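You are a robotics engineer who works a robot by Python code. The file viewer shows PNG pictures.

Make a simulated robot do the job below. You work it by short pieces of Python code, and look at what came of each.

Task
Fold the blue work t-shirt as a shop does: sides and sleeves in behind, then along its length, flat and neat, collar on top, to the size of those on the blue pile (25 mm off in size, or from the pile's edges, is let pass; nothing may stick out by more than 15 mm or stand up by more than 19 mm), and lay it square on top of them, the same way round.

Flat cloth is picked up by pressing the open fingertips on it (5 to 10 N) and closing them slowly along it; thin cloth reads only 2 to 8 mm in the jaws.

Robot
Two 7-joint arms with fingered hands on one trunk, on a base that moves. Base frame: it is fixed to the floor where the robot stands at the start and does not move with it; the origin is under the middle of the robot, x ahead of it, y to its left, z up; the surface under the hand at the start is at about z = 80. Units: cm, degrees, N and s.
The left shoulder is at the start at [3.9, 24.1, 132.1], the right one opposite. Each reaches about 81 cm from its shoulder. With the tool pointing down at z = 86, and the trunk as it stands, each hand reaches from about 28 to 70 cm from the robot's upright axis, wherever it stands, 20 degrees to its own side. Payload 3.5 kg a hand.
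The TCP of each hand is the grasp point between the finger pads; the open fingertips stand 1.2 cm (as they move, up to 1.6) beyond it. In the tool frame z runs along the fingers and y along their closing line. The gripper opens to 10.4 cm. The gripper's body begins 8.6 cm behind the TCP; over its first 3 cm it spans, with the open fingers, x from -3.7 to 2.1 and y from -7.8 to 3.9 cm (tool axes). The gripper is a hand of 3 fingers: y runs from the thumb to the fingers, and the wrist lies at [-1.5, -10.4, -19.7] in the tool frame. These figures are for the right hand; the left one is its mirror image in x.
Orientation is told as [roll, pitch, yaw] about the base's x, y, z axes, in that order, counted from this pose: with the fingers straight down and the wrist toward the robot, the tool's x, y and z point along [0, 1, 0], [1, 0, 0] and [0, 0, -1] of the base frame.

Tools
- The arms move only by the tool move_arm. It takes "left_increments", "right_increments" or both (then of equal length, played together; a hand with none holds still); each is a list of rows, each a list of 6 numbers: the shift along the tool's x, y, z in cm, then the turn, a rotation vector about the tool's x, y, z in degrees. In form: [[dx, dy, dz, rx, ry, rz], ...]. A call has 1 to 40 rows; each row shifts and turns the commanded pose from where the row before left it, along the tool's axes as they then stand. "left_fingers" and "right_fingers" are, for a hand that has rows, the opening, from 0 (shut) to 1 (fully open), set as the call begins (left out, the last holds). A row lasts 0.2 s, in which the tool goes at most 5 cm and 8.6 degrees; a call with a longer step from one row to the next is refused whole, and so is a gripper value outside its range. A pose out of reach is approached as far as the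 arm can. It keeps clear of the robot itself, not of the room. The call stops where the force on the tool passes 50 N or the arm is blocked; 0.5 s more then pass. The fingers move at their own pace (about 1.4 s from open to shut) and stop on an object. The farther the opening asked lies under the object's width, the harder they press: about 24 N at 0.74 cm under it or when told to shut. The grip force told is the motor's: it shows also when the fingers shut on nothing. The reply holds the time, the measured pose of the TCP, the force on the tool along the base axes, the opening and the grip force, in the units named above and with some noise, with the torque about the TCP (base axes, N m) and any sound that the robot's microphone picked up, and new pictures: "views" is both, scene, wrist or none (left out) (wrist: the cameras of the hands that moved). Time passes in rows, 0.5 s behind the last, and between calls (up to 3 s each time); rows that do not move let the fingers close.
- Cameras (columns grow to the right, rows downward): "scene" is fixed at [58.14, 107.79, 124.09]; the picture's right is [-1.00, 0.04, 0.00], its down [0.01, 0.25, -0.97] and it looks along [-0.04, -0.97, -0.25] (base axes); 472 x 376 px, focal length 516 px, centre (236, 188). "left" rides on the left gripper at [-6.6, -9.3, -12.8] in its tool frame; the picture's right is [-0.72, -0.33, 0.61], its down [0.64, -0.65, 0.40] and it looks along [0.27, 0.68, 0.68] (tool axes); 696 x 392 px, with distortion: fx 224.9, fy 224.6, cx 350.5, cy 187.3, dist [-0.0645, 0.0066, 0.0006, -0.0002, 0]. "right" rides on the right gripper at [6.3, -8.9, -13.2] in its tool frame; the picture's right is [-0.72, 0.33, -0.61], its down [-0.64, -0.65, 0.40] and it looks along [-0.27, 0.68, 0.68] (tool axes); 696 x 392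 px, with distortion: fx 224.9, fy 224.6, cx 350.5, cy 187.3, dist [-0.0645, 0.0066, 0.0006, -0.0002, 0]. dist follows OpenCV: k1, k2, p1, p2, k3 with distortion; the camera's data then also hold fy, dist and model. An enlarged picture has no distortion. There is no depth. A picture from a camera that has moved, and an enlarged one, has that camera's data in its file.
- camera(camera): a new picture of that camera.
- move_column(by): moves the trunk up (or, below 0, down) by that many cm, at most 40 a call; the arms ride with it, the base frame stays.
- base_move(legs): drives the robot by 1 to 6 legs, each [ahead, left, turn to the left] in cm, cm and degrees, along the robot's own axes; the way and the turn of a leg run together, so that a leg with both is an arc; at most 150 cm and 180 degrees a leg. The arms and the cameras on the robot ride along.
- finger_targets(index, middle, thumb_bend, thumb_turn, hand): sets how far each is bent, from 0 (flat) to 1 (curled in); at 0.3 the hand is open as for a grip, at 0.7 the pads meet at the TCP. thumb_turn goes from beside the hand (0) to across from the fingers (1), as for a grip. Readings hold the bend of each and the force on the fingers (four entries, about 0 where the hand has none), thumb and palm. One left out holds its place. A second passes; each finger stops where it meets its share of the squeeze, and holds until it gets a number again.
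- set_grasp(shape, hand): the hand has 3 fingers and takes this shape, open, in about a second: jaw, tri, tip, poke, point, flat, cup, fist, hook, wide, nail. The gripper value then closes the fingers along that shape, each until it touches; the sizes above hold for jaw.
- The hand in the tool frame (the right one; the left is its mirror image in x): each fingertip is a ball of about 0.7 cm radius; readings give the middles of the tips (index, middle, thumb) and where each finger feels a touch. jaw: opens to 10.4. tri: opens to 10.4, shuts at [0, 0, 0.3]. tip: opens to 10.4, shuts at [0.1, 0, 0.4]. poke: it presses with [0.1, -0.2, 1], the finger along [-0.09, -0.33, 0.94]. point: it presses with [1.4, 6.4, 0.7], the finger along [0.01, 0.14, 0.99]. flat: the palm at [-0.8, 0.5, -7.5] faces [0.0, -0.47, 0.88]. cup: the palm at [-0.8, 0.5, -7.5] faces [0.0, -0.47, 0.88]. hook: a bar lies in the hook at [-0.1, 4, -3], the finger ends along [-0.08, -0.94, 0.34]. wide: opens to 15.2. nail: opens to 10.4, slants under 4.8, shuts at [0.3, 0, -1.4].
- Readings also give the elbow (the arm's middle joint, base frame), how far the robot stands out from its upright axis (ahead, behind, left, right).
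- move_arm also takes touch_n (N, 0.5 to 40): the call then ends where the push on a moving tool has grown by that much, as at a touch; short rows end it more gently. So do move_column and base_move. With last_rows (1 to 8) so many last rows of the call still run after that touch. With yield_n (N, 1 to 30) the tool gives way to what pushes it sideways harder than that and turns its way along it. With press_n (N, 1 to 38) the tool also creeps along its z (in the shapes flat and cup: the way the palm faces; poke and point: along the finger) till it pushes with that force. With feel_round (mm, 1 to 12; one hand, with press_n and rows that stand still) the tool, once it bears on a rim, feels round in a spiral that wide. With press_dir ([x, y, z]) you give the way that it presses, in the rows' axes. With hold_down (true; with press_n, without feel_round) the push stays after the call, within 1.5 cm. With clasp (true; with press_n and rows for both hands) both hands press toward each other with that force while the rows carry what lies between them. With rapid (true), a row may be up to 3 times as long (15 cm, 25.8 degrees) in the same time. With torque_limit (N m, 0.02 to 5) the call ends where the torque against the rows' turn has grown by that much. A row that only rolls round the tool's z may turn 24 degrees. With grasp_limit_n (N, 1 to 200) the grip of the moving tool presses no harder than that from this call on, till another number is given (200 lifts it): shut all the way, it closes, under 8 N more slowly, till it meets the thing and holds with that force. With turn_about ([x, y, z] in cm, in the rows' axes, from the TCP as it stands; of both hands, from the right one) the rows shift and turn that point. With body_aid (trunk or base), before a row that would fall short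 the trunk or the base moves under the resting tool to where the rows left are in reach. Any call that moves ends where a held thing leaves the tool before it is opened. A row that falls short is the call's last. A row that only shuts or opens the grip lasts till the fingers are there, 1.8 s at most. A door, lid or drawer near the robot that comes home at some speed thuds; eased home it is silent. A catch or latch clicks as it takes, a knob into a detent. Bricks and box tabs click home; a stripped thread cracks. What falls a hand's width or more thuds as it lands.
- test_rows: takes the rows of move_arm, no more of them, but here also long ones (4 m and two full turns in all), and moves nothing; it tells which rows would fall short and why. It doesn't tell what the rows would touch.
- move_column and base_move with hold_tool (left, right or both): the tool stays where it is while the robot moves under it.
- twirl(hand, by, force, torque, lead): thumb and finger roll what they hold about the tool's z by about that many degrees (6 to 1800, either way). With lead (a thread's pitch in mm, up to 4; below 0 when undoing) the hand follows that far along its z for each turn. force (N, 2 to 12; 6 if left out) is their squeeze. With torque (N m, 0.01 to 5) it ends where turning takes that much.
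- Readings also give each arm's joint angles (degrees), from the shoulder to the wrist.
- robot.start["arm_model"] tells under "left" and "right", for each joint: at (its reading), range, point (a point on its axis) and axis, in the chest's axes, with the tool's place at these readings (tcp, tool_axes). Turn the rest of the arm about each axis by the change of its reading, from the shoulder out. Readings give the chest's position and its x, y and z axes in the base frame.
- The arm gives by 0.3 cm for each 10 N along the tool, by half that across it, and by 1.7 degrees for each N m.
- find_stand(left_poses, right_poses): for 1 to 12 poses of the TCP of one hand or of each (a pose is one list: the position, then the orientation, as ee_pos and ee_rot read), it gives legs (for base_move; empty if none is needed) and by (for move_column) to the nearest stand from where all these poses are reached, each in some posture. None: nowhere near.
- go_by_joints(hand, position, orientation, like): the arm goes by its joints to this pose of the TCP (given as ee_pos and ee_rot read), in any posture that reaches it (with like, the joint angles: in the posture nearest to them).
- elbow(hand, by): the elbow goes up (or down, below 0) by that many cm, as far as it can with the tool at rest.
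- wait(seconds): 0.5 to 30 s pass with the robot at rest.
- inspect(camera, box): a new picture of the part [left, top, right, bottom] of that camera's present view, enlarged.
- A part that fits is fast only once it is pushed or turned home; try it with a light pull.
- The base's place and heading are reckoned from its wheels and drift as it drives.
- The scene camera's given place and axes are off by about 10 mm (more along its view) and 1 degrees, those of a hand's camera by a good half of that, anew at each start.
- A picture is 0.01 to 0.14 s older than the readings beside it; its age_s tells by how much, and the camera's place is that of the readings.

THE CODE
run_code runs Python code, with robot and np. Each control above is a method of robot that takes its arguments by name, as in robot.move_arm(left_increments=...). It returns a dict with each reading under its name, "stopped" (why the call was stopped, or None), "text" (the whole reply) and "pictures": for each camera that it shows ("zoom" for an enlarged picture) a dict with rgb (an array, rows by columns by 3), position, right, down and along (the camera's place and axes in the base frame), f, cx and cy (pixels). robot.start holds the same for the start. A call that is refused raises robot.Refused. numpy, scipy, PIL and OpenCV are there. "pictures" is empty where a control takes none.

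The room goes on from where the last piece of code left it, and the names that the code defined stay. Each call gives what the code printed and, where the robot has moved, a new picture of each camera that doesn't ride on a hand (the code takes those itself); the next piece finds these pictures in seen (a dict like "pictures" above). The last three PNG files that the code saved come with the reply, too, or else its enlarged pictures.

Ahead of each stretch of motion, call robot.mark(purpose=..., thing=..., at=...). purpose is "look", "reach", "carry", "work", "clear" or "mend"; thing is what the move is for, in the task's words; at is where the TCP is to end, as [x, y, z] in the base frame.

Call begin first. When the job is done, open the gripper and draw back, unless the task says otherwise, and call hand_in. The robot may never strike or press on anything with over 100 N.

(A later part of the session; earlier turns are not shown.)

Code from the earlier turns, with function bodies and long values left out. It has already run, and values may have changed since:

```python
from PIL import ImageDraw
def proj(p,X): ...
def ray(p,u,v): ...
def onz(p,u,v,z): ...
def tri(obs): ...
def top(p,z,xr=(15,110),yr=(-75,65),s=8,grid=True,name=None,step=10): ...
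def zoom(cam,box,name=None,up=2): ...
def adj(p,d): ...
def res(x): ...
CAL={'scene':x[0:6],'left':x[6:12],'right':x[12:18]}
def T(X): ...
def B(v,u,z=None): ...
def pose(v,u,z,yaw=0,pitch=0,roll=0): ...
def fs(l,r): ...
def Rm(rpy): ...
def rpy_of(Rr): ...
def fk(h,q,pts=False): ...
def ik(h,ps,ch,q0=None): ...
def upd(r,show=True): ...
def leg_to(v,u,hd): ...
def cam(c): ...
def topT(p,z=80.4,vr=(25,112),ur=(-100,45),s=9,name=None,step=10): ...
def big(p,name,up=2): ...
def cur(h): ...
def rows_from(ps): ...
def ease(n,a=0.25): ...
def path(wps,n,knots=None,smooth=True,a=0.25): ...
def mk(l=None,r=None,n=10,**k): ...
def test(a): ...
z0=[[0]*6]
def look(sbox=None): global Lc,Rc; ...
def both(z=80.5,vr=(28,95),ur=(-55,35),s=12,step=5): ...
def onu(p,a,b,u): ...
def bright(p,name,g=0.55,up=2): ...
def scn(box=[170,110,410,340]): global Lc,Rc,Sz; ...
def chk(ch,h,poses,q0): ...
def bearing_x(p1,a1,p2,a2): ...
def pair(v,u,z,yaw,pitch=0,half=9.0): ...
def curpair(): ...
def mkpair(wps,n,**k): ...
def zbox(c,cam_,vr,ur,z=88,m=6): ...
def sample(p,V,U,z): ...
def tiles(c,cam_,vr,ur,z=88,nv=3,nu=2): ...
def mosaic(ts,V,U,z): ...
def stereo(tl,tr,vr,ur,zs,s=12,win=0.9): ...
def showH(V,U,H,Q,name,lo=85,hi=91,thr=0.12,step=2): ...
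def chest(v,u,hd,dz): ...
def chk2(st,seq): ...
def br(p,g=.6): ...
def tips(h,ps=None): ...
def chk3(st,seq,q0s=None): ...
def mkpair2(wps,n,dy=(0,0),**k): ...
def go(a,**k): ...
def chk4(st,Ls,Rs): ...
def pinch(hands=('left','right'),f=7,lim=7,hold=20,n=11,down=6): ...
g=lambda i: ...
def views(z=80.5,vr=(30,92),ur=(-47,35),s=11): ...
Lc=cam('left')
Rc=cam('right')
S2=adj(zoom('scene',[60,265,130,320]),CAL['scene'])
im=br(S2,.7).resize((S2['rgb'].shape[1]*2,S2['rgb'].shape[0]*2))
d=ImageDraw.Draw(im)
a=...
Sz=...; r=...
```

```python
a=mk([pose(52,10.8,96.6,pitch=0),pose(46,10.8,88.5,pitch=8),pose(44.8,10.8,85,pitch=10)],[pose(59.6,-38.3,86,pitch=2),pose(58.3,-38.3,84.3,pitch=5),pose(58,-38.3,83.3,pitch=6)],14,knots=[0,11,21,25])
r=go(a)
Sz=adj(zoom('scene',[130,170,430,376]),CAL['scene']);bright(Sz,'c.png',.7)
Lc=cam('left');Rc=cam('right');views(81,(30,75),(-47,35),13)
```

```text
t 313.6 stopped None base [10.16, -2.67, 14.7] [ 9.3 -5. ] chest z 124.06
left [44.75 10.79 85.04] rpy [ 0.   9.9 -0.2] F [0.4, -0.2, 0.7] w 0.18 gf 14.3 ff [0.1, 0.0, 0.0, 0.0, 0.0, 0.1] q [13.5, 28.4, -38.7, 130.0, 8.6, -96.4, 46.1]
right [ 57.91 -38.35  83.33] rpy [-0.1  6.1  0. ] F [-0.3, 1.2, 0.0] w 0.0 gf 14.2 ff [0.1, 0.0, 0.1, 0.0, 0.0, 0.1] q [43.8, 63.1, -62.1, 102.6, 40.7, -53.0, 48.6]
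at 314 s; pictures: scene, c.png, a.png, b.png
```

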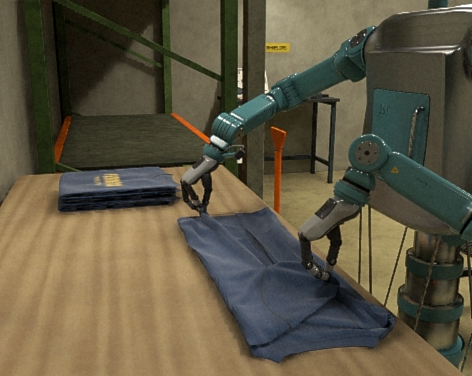

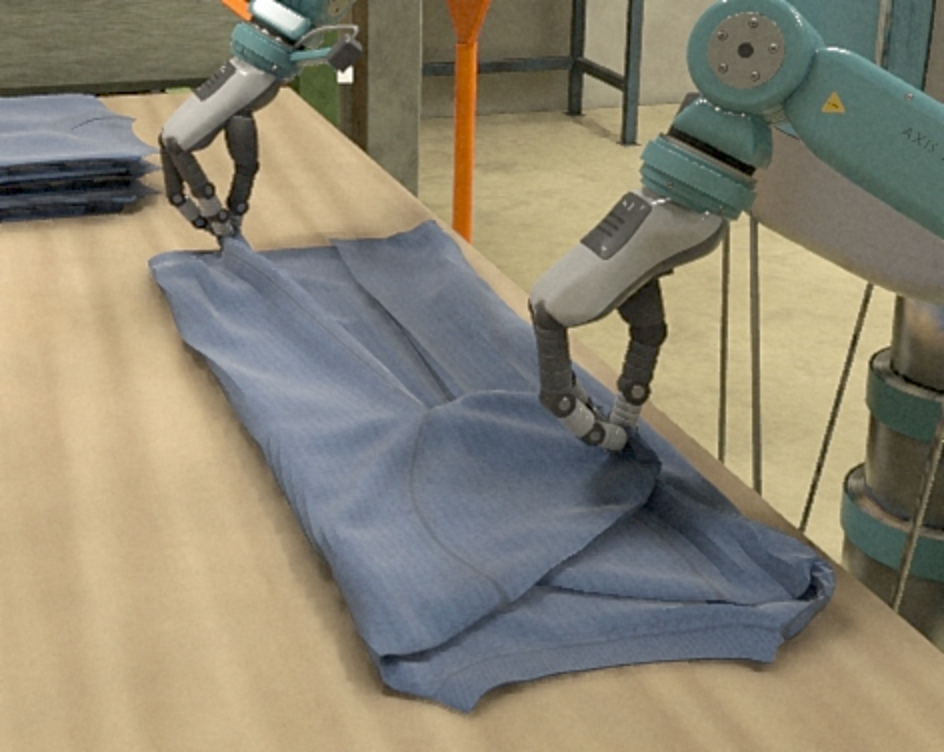

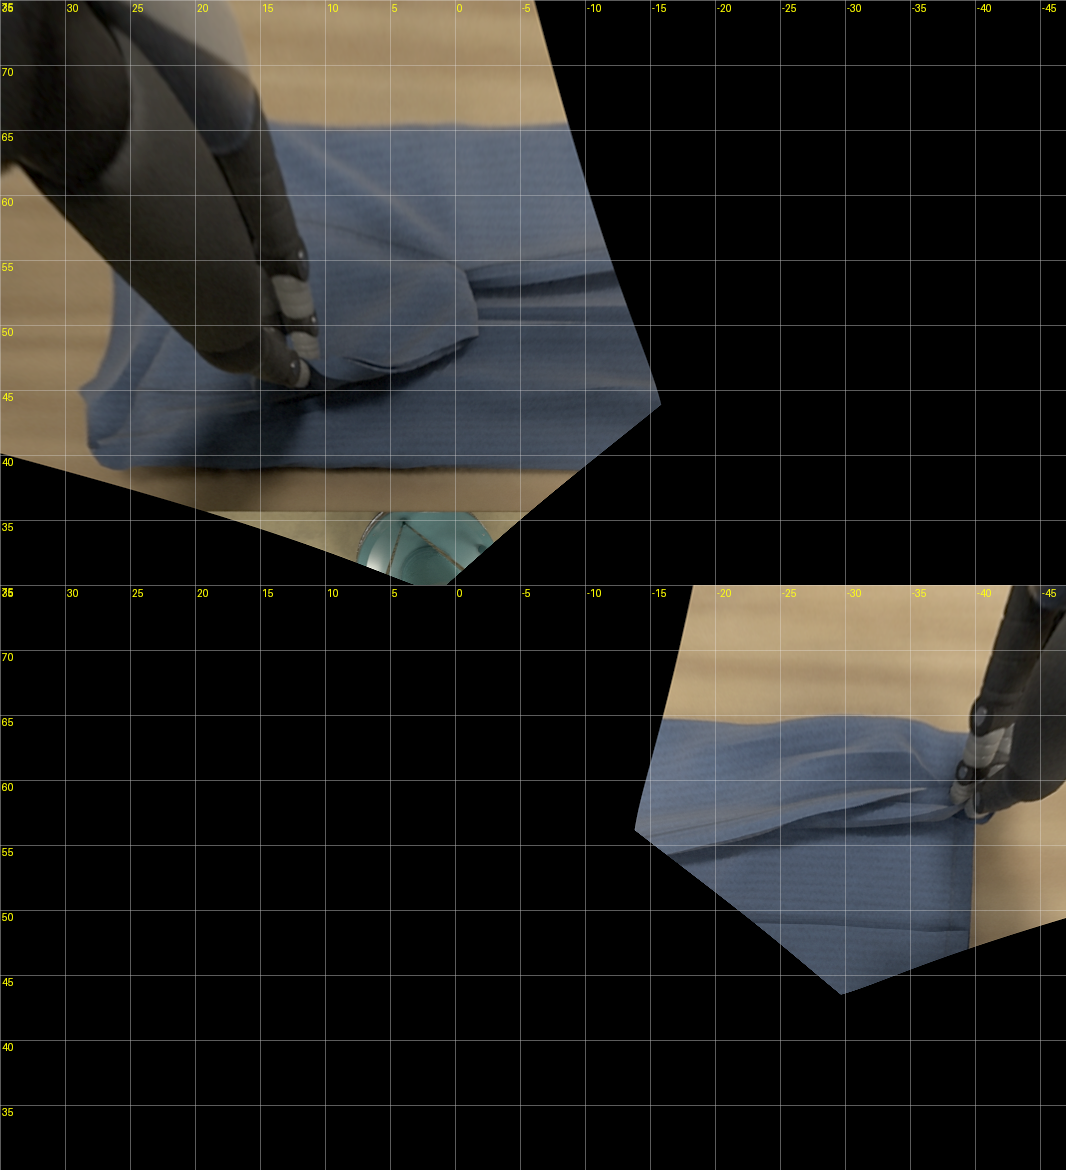

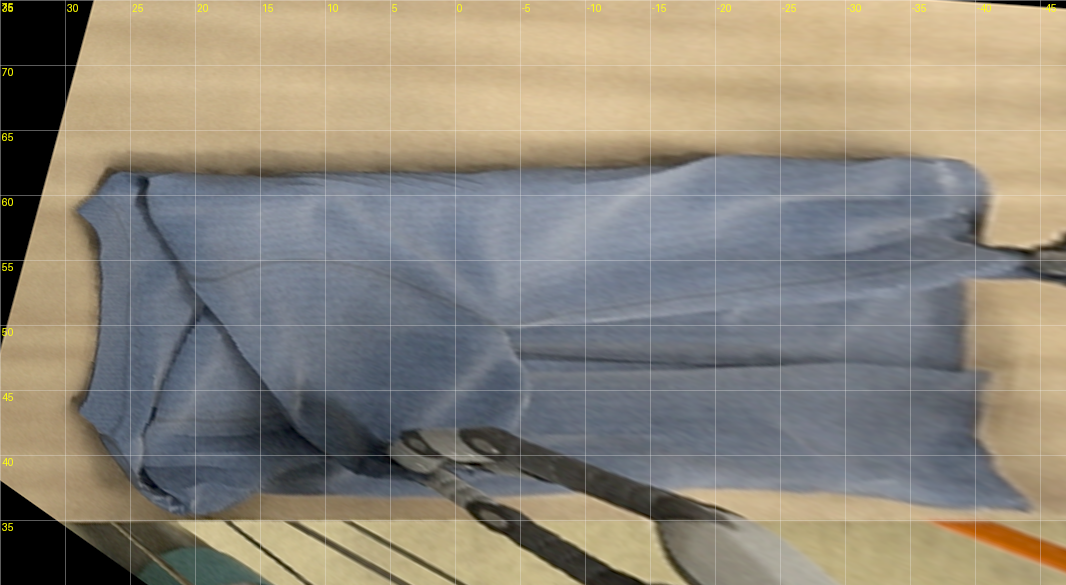

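```python
a=mk([pose(51,10.8,93.5,pitch=3),pose(63.5,10.8,98.0,pitch=-3)],[pose(61,-38.3,85.8,pitch=3),pose(64.5,-38.3,86.6,pitch=0)],10,knots=[0,10,23])
r=go(a)
a=mk([pose(55,10.8,94.8,pitch=2),pose(50,10.8,88.5,pitch=7),pose(48.8,10.8,84.5,pitch=10)],[pose(62,-38.3,85.6,pitch=2),pose(60.4,-38.3,84.2,pitch=5),pose(60,-38.3,83.2,pitch=6)],12,knots=[0,9,17,21])
r=go(a)
Sz=adj(zoom('scene',[130,170,430,376]),CAL['scene']);bright(Sz,'c.png',.7)
Lc=cam('left');Rc=cam('right');views(81,(30,75),(-47,35),13)
```

```text
t 316.2 stopped None base [10.16, -2.67, 14.7] [ 9.3 -5. ] chest z 124.07
left [63.46 10.86 98.  ] rpy [ 0.  -2.7  0. ] F [0.1, -0.1, 0.0] w 0.18 gf 14.5 ff [0.0, 0.0, 0.1, 0.1, 0.0, 0.1] q [43.5, 19.0, -32.9, 108.8, 15.3, -95.9, 35.7]
right [ 64.51 -38.25  86.58] rpy [ 0.2 -0.2 -0.1] F [-0.9, 0.8, 0.2] w 0.0 gf 13.8 ff [0.0, 0.1, 0.0, 0.1, 0.0, 0.1] q [49.1, 57.7, -59.5, 94.7, 41.1, -51.7, 43.8]
t 319.5 stopped None base [10.16, -2.67, 14.7] [ 9.3 -5. ] chest z 124.07
left [48.89 10.77 84.39] rpy [0.1 9.7 0.2] F [0.0, 0.0, 0.3] w 0.18 gf 14.4 ff [0.0, 0.1, 0.0, 0.0, 0.1, 0.0] q [18.1, 25.3, -37.1, 121.5, 10.2, -93.7, 42.8]
right [ 59.98 -38.31  83.19] rpy [-0.2  6.1  0. ] F [-0.3, 1.0, -0.6] w 0.0 gf 14.5 ff [0.0, 0.0, 0.0, 0.0, 0.1, 0.0] q [45.1, 59.6, -60.8, 97.5, 42.3, -53.5, 44.8]
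at 320 s; pictures: scene, c.png, a.png, b.png
```

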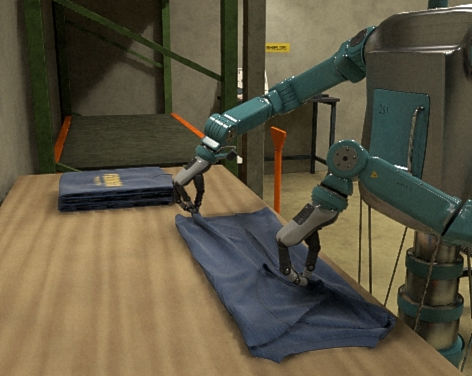

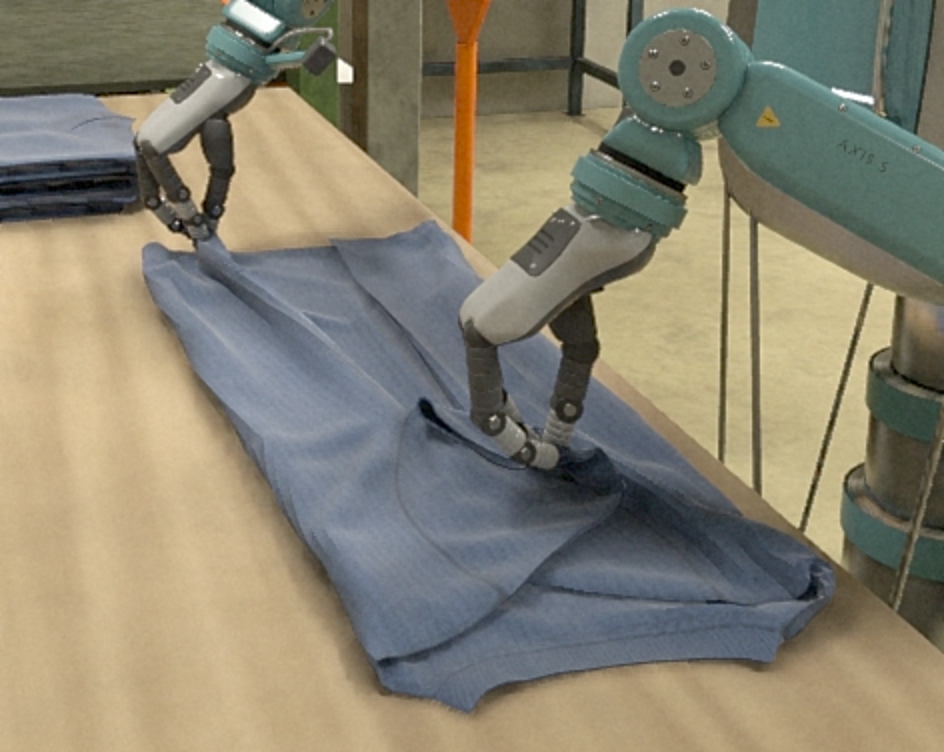

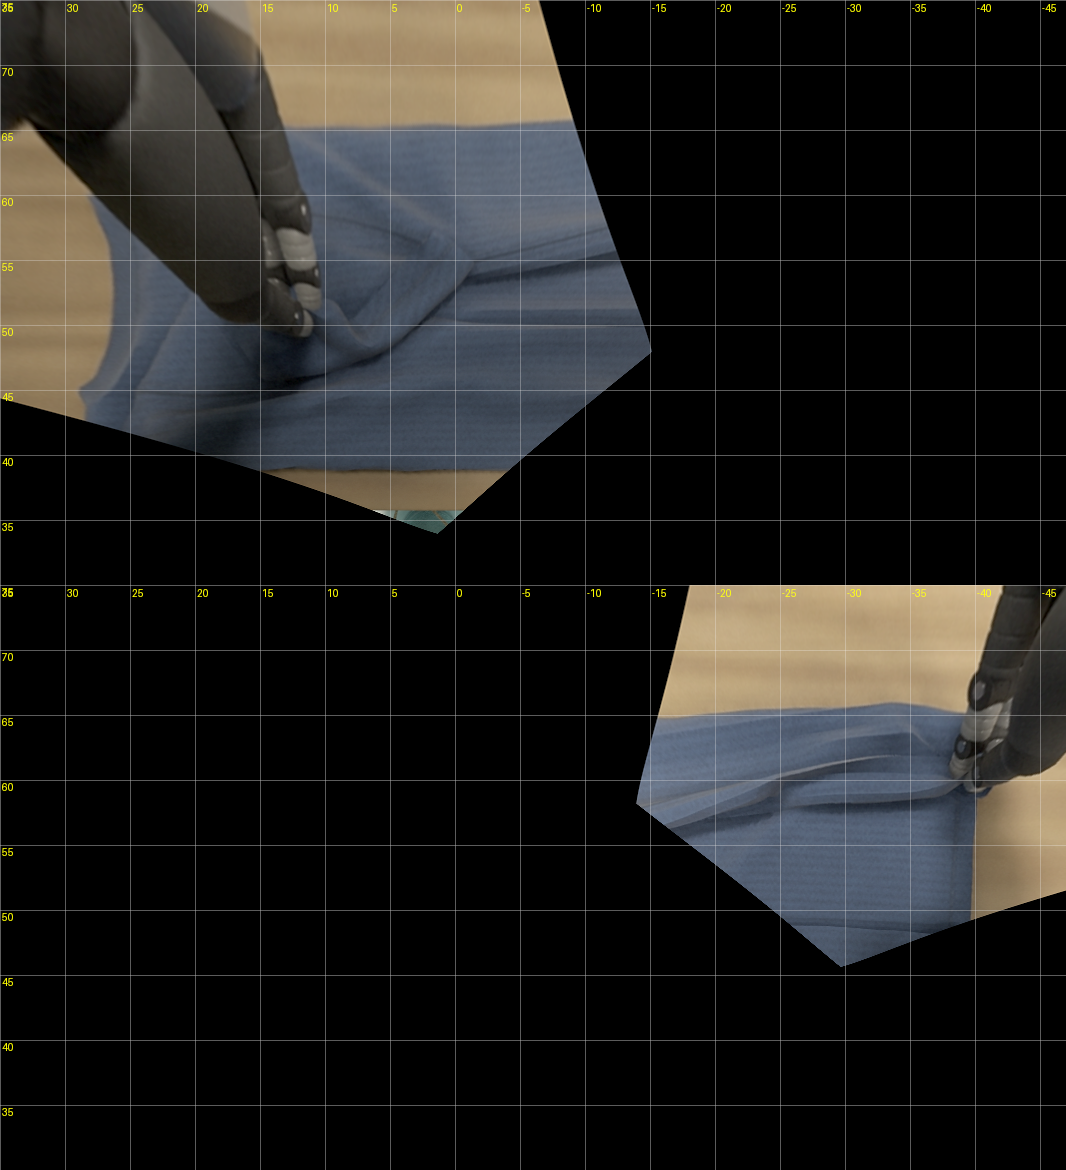

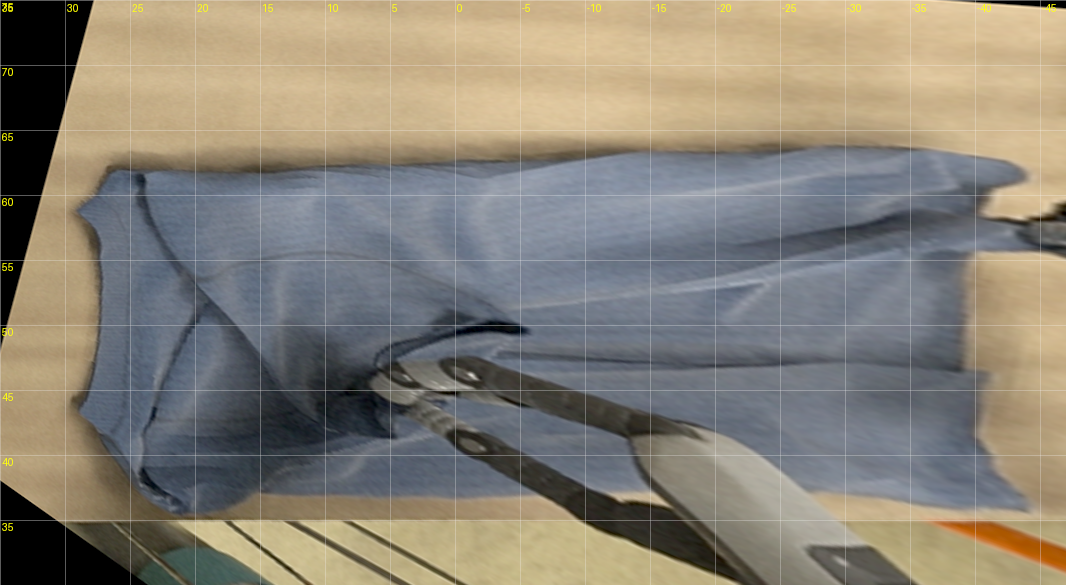

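```python
a=mk([pose(54,10.8,93,pitch=4),pose(65,10.8,98.5,pitch=-4),pose(78.5,10.8,93.5,pitch=-10)],
     [pose(61.8,-38.3,85.5,pitch=3),pose(65,-38.3,86.8,pitch=0),pose(69.5,-38.2,85.3,pitch=0)],14,knots=[0,10,22,36])
r=go(a)
S2=adj(zoom('scene',[90,140,430,376]),CAL['scene']);bright(S2,'a.png',.7)
a=mk([pose(68,10.8,94.6,pitch=-4),pose(56,10.8,93.2,pitch=4)],[pose(66.5,-38.3,86,pitch=0),pose(62,-38.3,85.3,pitch=3)],10,knots=[0,10,22])
r=go(a)
Sz=adj(zoom('scene',[130,150,430,376]),CAL['scene']);bright(Sz,'c.png',.7)
g(topT(Sz,81,(30,75),(-47,35),13,None,5)).save('b.png')
```

```text
t 322.8 stopped None base [10.16, -2.67, 14.7] [ 9.3 -5. ] chest z 124.07
left [78.53 10.76 93.53] rpy [-0.2 -9.6 -0.2] F [0.0, 0.1, -0.6] w 0.18 gf 14.0 ff [0.0, 0.0, 0.0, 0.0, 0.1, 0.0] q [56.0, 8.7, -33.7, 64.5, 11.5, -62.5, 27.5]
right [ 69.54 -38.27  85.32] rpy [0.  0.  0.1] F [-0.7, 0.3, 0.2] w 0.0 gf 14.1 ff [0.0, 0.0, 0.0, 0.1, 0.0, 0.0] q [54.2, 48.6, -60.6, 78.6, 44.6, -49.0, 34.8]
t 326.4 stopped None base [10.16, -2.67, 14.7] [ 9.3 -5. ] chest z 124.1
left [55.94 10.81 92.98] rpy [-0.1  3.6  0.1] F [0.4, 0.2, -0.2] w 0.18 gf 14.2 ff [0.0, 0.0, 0.1, 0.0, 0.0, 0.0] q [32.3, 22.1, -34.0, 119.3, 14.7, -100.1, 39.6]
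right [ 62.   -38.25  85.26] rpy [-0.1  2.9 -0.3] F [-0.7, 1.0, -0.2] w 0.0 gf 13.8 ff [0.1, 0.1, 0.2, 0.0, 0.0, 0.0] q [46.6, 59.1, -59.3, 97.5, 41.3, -53.6, 44.9]
at 327 s; pictures: scene, a.png, c.png, b.png
```

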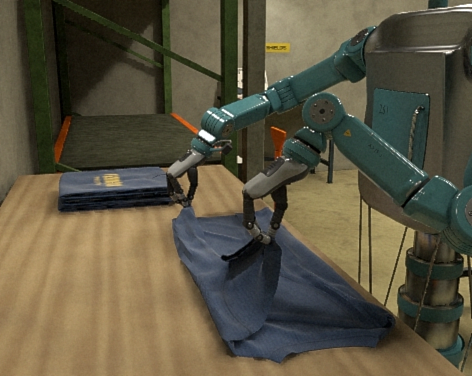

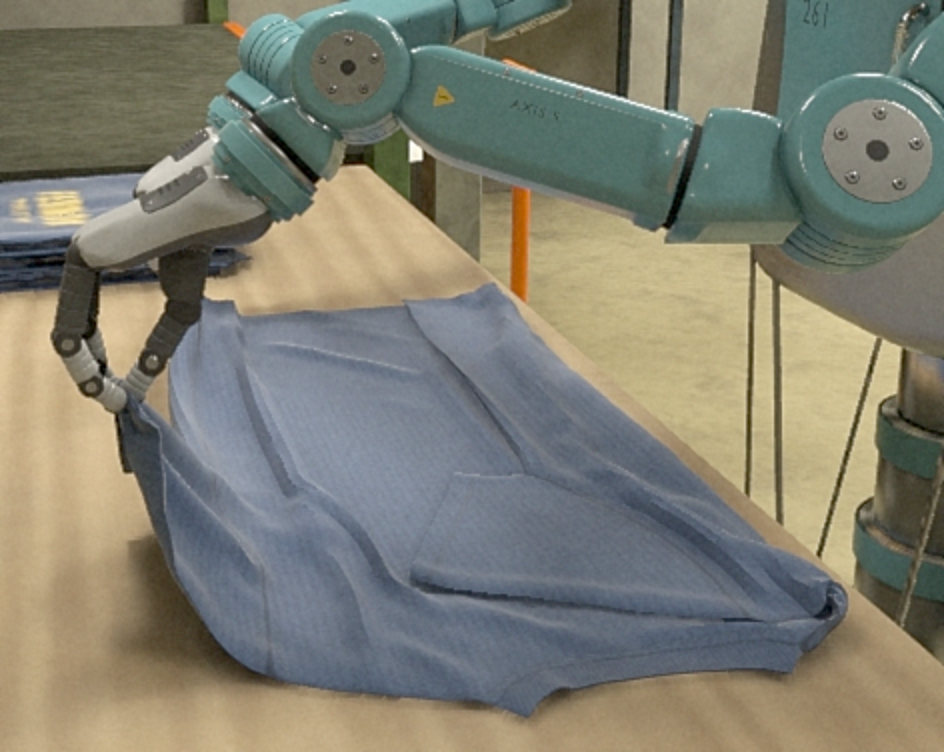

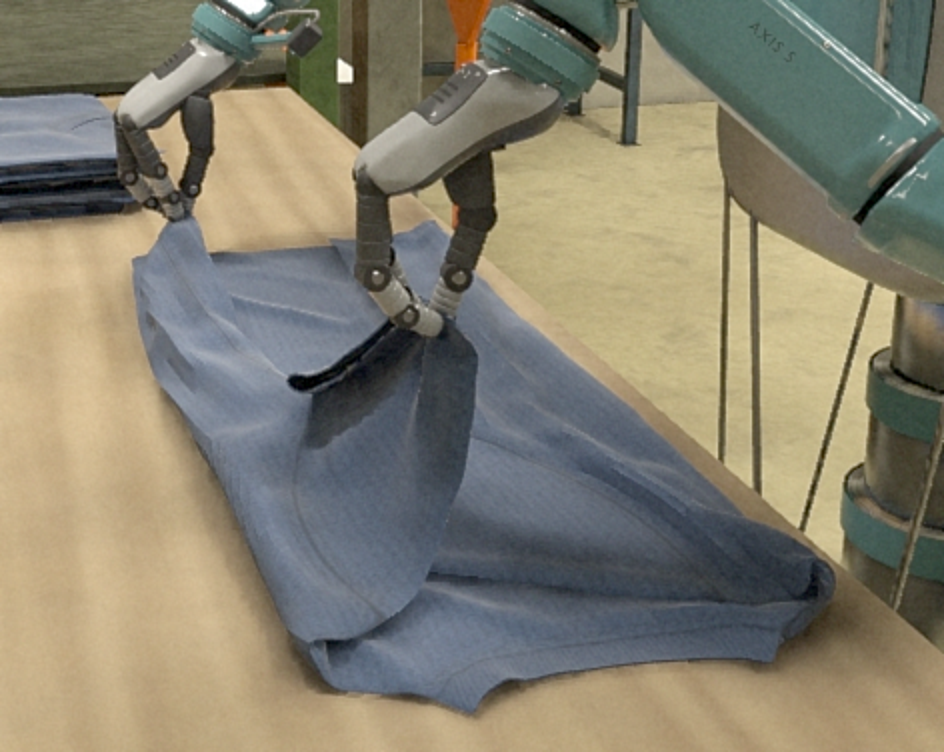

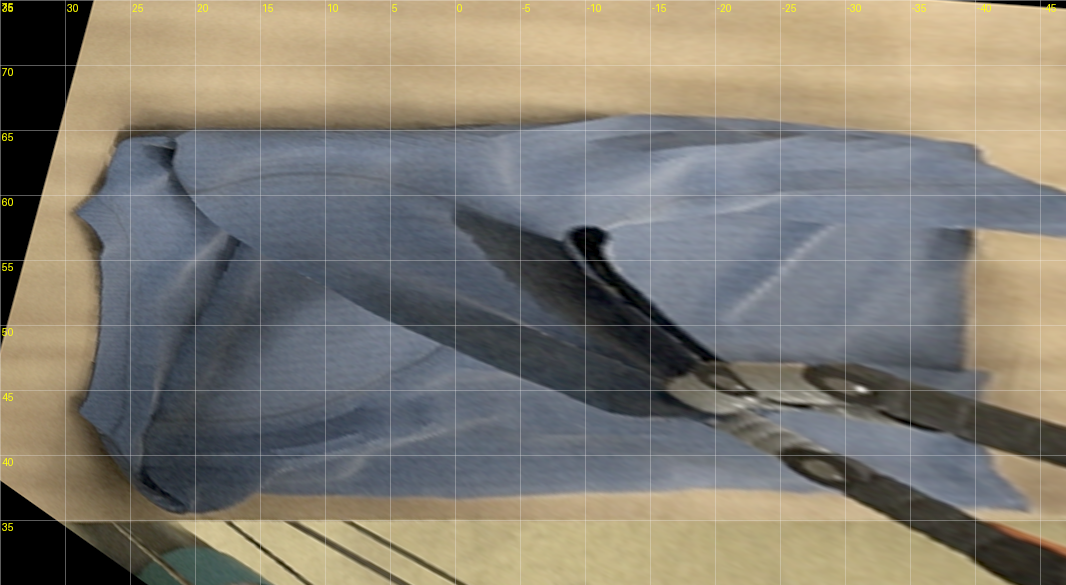

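```python
a=mk([pose(51.5,10.8,90.3,yaw=-25,pitch=-10),pose(47.8,10.8,85.5,yaw=-35,pitch=-22)],[pose(60.5,-38.3,84.4,pitch=-10),pose(59.0,-38.3,83.0,pitch=-22)],12,knots=[0,10,18])
r=go(a)
Sz=adj(zoom('scene',[130,170,430,376]),CAL['scene']);bright(Sz,'c.png',.7)
g(topT(Sz,81,(30,75),(-47,35),13,None,5)).save('b.png')
```

```text
t 329.6 stopped None base [10.16, -2.67, 14.7] [ 9.3 -5. ] chest z 124.13
left [47.75 10.79 85.59] rpy [  0.  -21.6 -35. ] F [0.3, 1.0, 0.7] w 0.18 gf 14.0 ff [0.0, 0.1, 0.0, 0.0, 0.0, 0.0] q [-2.4, 46.6, -30.6, 126.9, 18.1, -33.7, 17.6]
right [ 59.04 -38.24  83.1 ] rpy [  0.3 -21.7  -0.1] F [-0.4, -1.6, 0.4] w 0.0 gf 14.1 ff [0.1, 0.1, 0.0, 0.0, 0.0, 0.1] q [18.1, 63.3, -48.8, 107.7, -13.6, -37.4, 84.3]
at 330 s; pictures: scene, c.png, b.png
```

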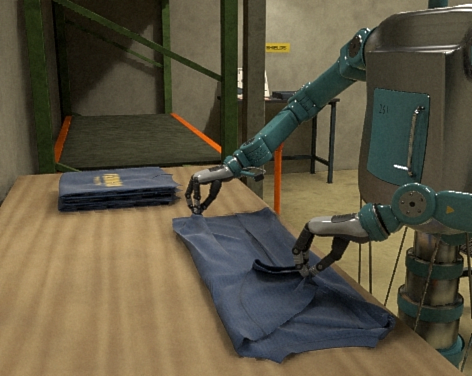

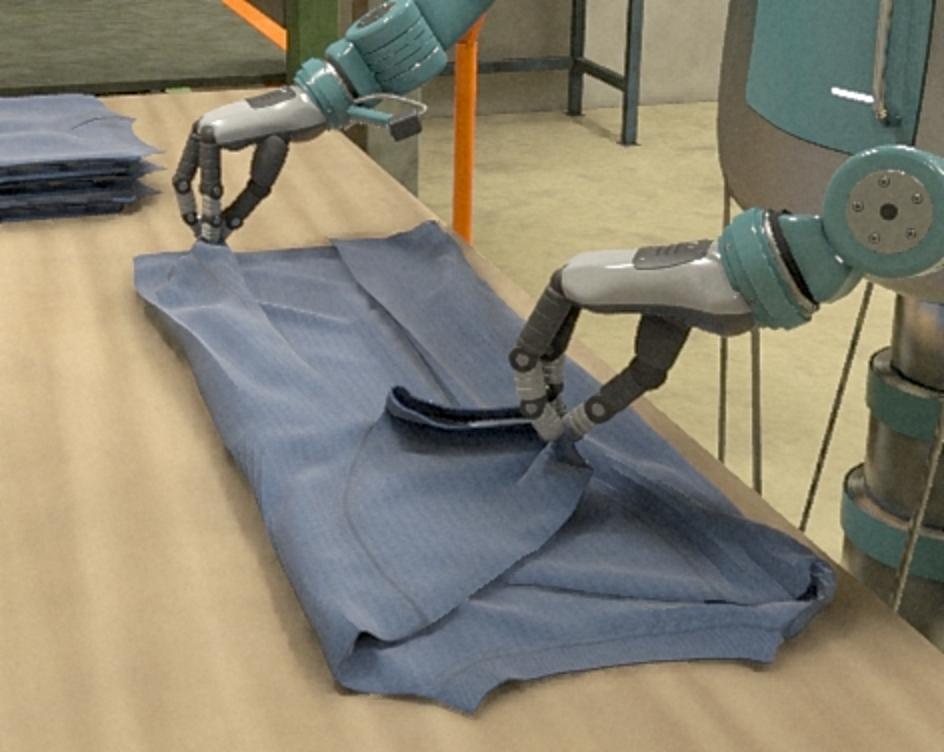

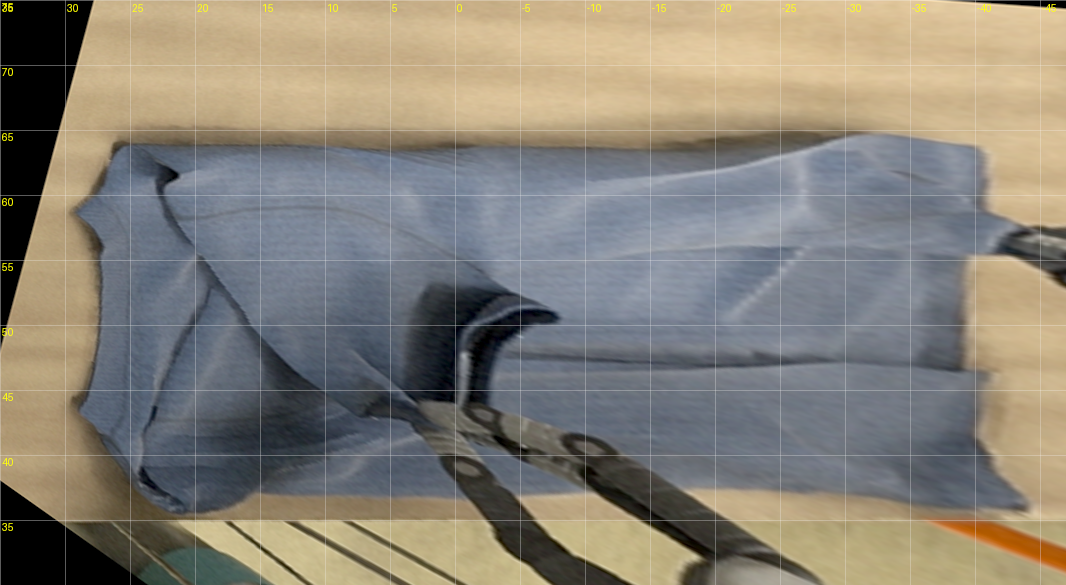

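```python
r=go(mk([pose(47.2,10.8,83.2,yaw=-30,pitch=-22)],[pose(58.6,-38.3,82.3,pitch=-22)],4))
a=mk([pose(44.5,10.5,83.4,yaw=-20,pitch=-12),pose(43.5,10.5,87,yaw=-10,pitch=-6),pose(44,11,93,yaw=0,pitch=0)],
     [pose(55.5,-38.3,82.6,pitch=-12),pose(54.5,-38.3,86,pitch=-6),pose(50,-36,94,pitch=0)],11,knots=[0,6,11,18])
a={k:z0*3+v for k,v in a.items()}
r=go(a,left_fingers=0.3,right_fingers=0.3)
Sz=adj(zoom('scene',[130,170,430,376]),CAL['scene']);bright(Sz,'c.png',.7)
Lc=cam('left');Rc=cam('right');views(81,(30,75),(-47,35),13)
```

```text
t 331.5 stopped None base [10.16, -2.67, 14.7] [ 9.3 -5. ] chest z 124.13
left [47.29 10.81 83.23] rpy [  0.1 -22.2 -30. ] F [-0.1, 0.5, 0.7] w 0.18 gf 13.9 ff [0.0, 0.0, 0.1, 0.0, 0.0, 0.0] q [-8.4, 39.9, -27.7, 124.5, 9.5, -32.4, 19.1]
right [ 58.6  -38.32  82.23] rpy [  0.1 -22.1   0. ] F [-0.3, -1.9, 1.3] w 0.0 gf 13.9 ff [0.0, 0.0, 0.0, 0.1, 0.0, 0.1] q [16.0, 62.5, -48.0, 106.9, -16.8, -36.8, 86.1]
NOT MOVED: left hand would fall short: row 12, 13 (row 12: joint 4 at its end (1 is at the shoulder); short by 0.5 cm and 1.0 degrees; the last pose is in reach with the trunk moved by 5.0 cm; with body_aid the robot looks for a place from which the rows are in reach)
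left fingertips at the last pose, as now bent (base frame): [[41.1, 20.5, 92.5], [40.5, 22.1, 92.6], [39.7, 20.8, 92.7]]
right fingertips at the last pose, as now bent (base frame): [[56.5, -22.4, 93.8], [57.3, -24.4, 93.6], [56.0, -23.7, 93.7]]
at 333 s; pictures: scene, c.png, a.png, b.png
```

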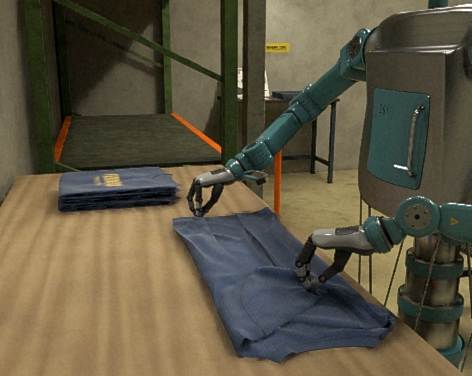

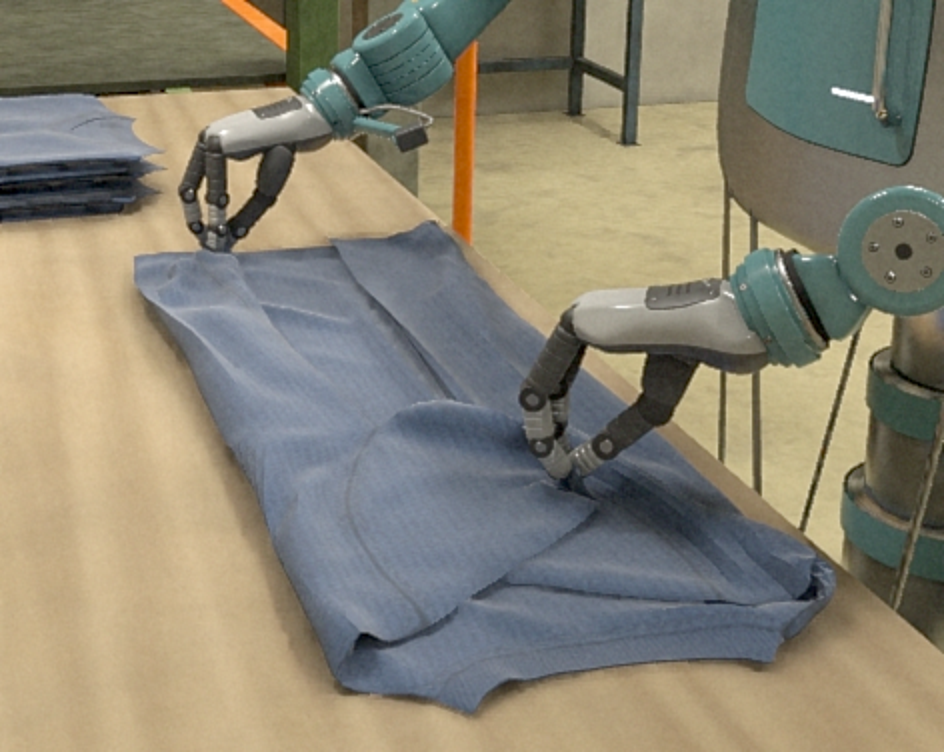

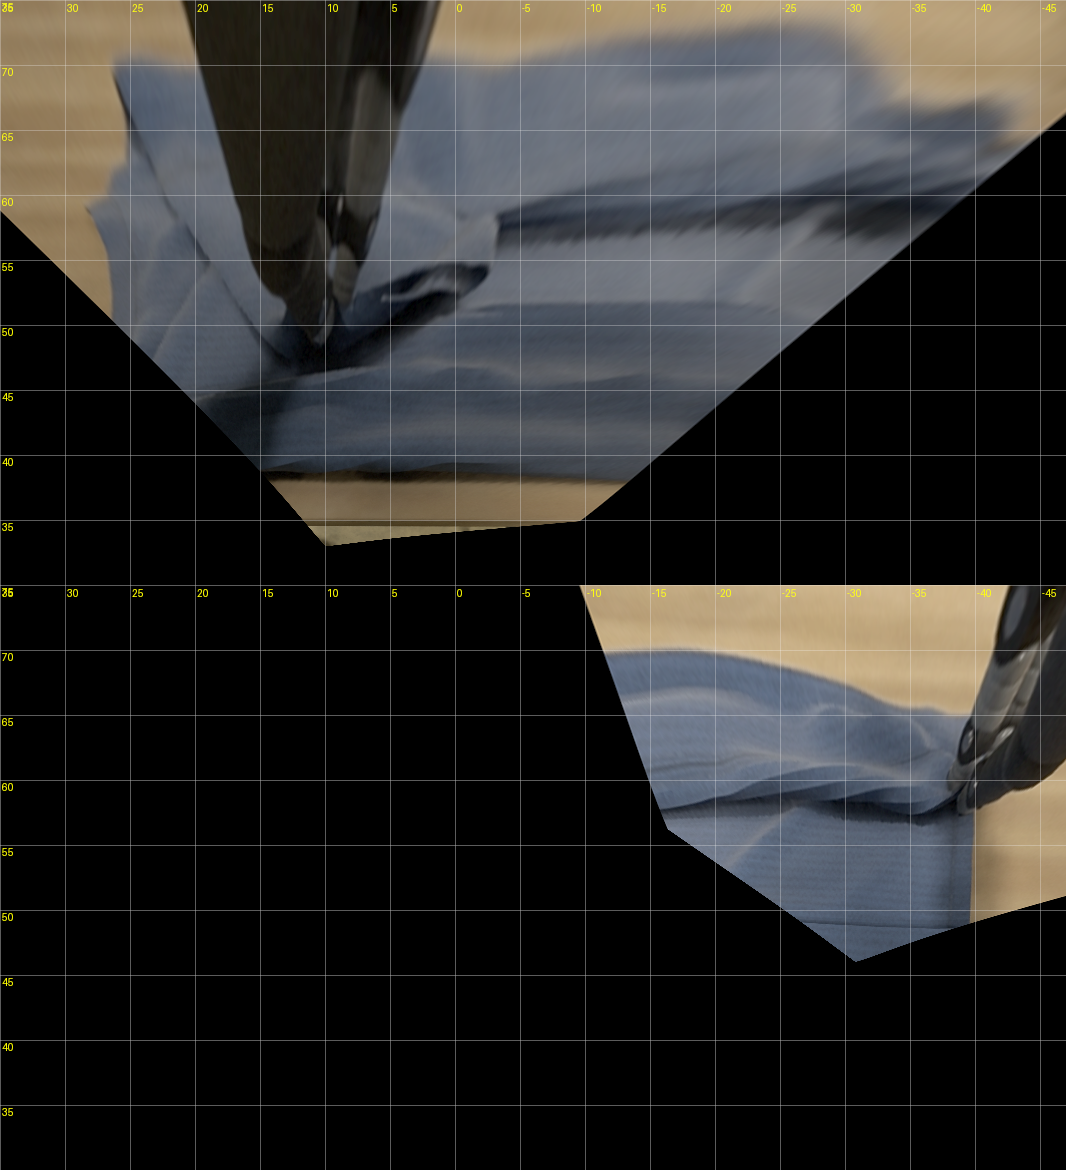

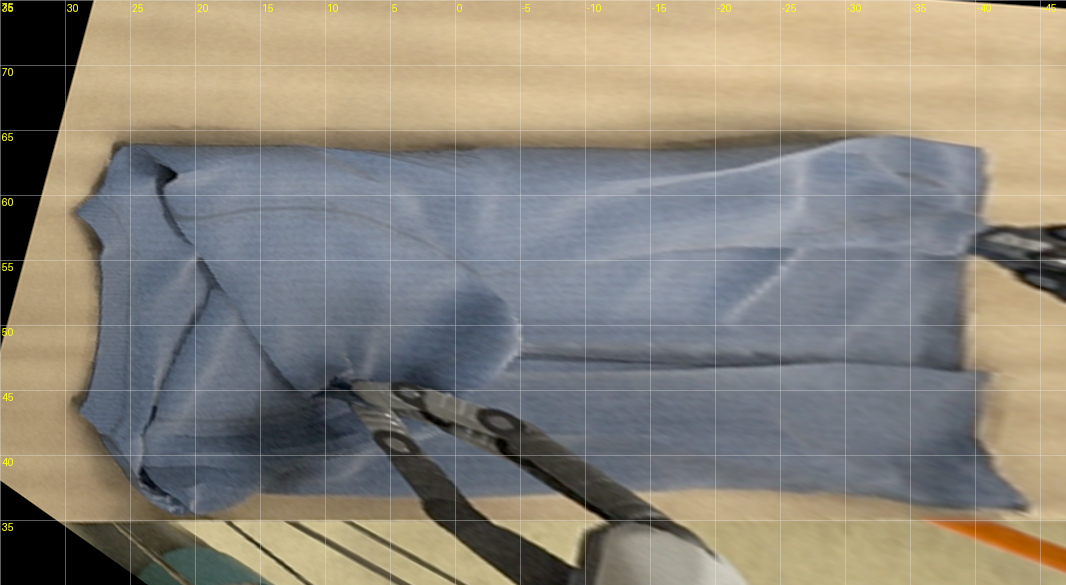

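```python
a=mk([pose(45.3,10.6,83.5,yaw=-22,pitch=-14),pose(46,11,87,yaw=-10,pitch=-6),pose(51,14,93,yaw=0,pitch=0)],
     [pose(55.8,-38.3,82.6,pitch=-12),pose(55,-38.3,86,pitch=-6),pose(51,-33,94,pitch=0)],11,knots=[0,5,10,19])
a={k:z0*3+v for k,v in a.items()}
r=go(a,left_fingers=0.3,right_fingers=0.3)
Sz=adj(zoom('scene',[130,170,430,376]),CAL['scene']);bright(Sz,'c.png',.7)
Lc=cam('left');Rc=cam('right');views(81,(30,75),(-47,35),13)
```

```text
t 336.8 stopped None base [10.16, -2.67, 14.7] [ 9.3 -5. ] chest z 124.15
left [51.03 13.95 92.94] rpy [-0.2  0.2 -0.2] F [0.2, -0.2, -0.3] w 3.37 gf 0.1 ff [0.0, 0.0, 0.0, 0.0, 0.0, 0.1] q [14.7, 16.8, -19.6, 133.1, 5.7, -100.8, 25.5]
right [ 50.92 -32.97  93.97] rpy [-0.1 -0.4 -0.2] F [-0.2, 0.3, -0.6] w 2.85 gf 0.0 ff [0.0, 0.1, 0.0, 0.0, 0.0, 0.0] q [39.1, 73.2, -52.6, 135.6, 33.7, -70.0, 65.6]
at 337 s; pictures: scene, c.png, a.png, b.png
```

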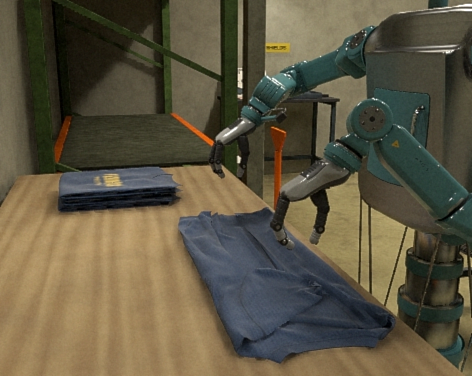

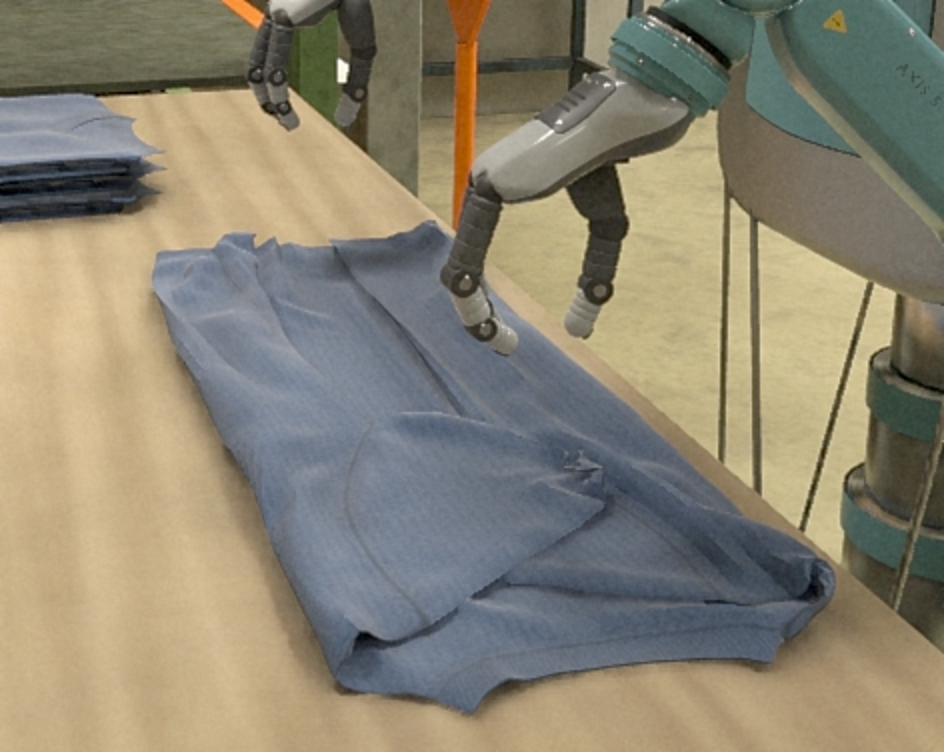

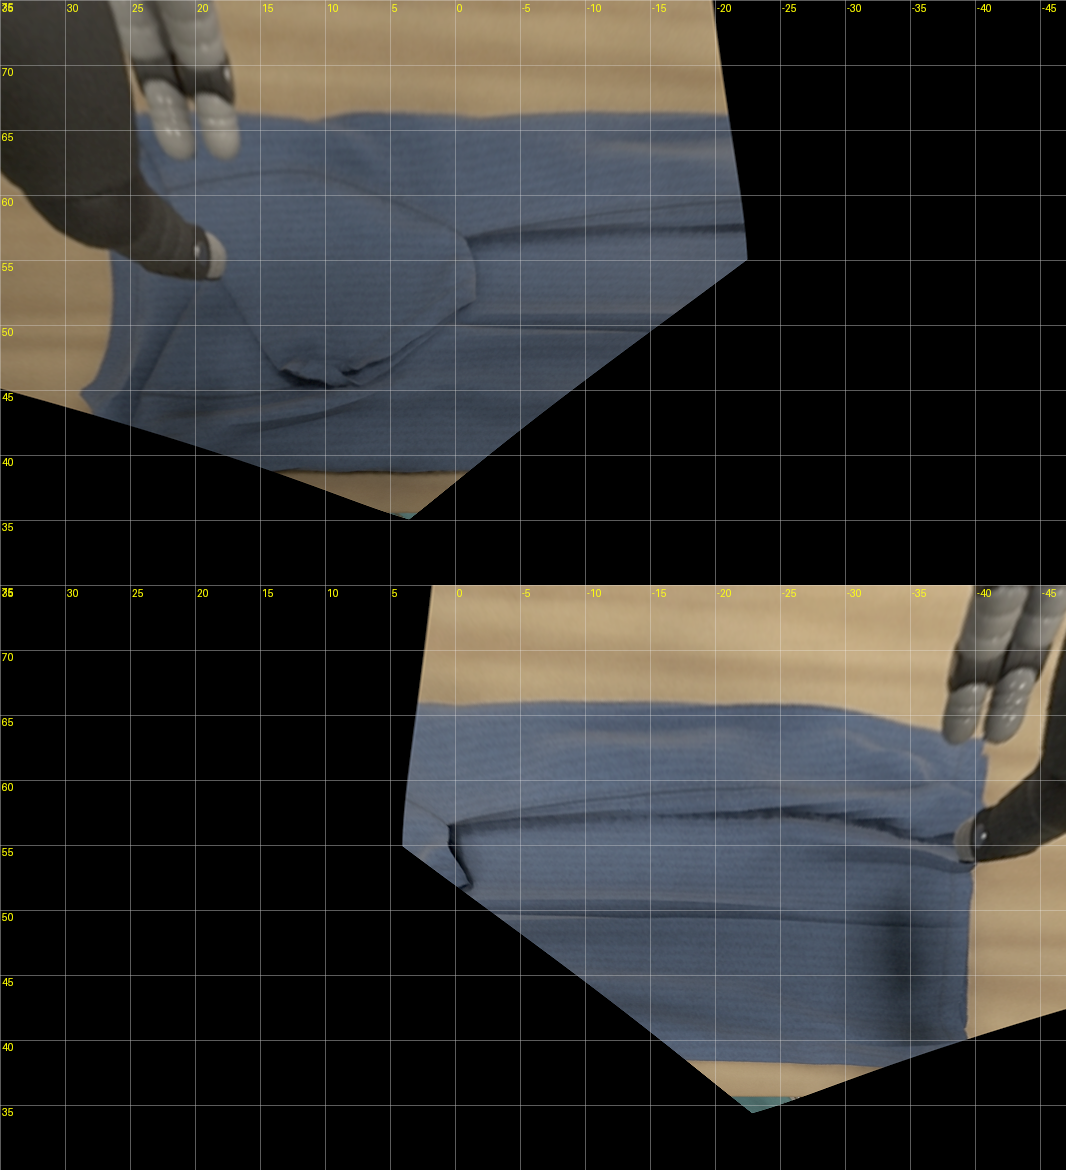

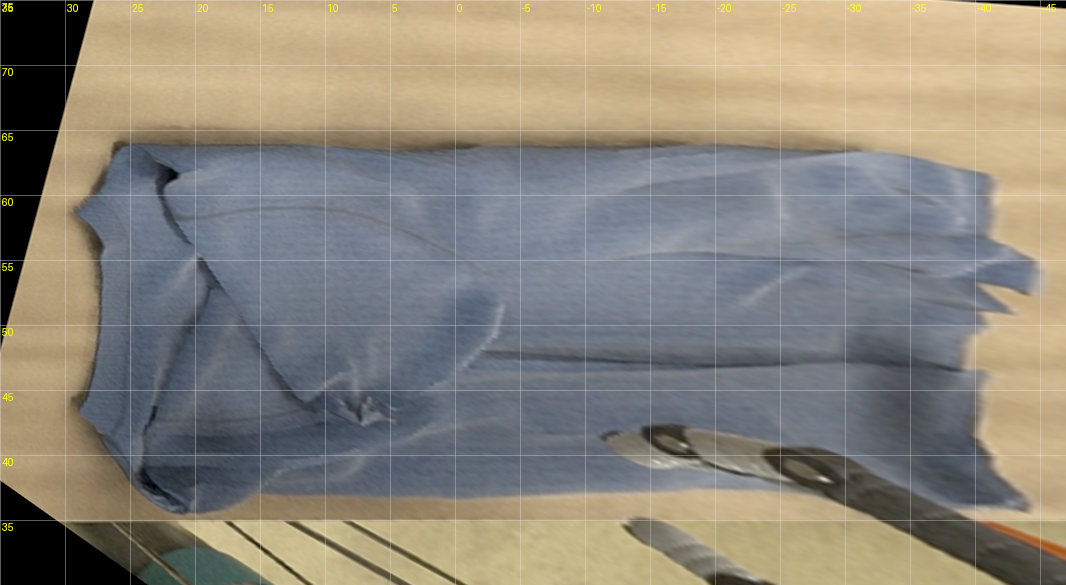

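```python
S2=adj(zoom('scene',[335,290,410,355]),CAL['scene']);bright(S2,'a.png',.6)
S3=adj(zoom('scene',[215,310,300,372]),CAL['scene']);bright(S3,'b.png',.6)
S4=adj(zoom('scene',[170,190,290,260]),CAL['scene']);bright(S4,'c.png',.6)
```

```text
at 337 s; pictures: a.png, b.png, c.png
```

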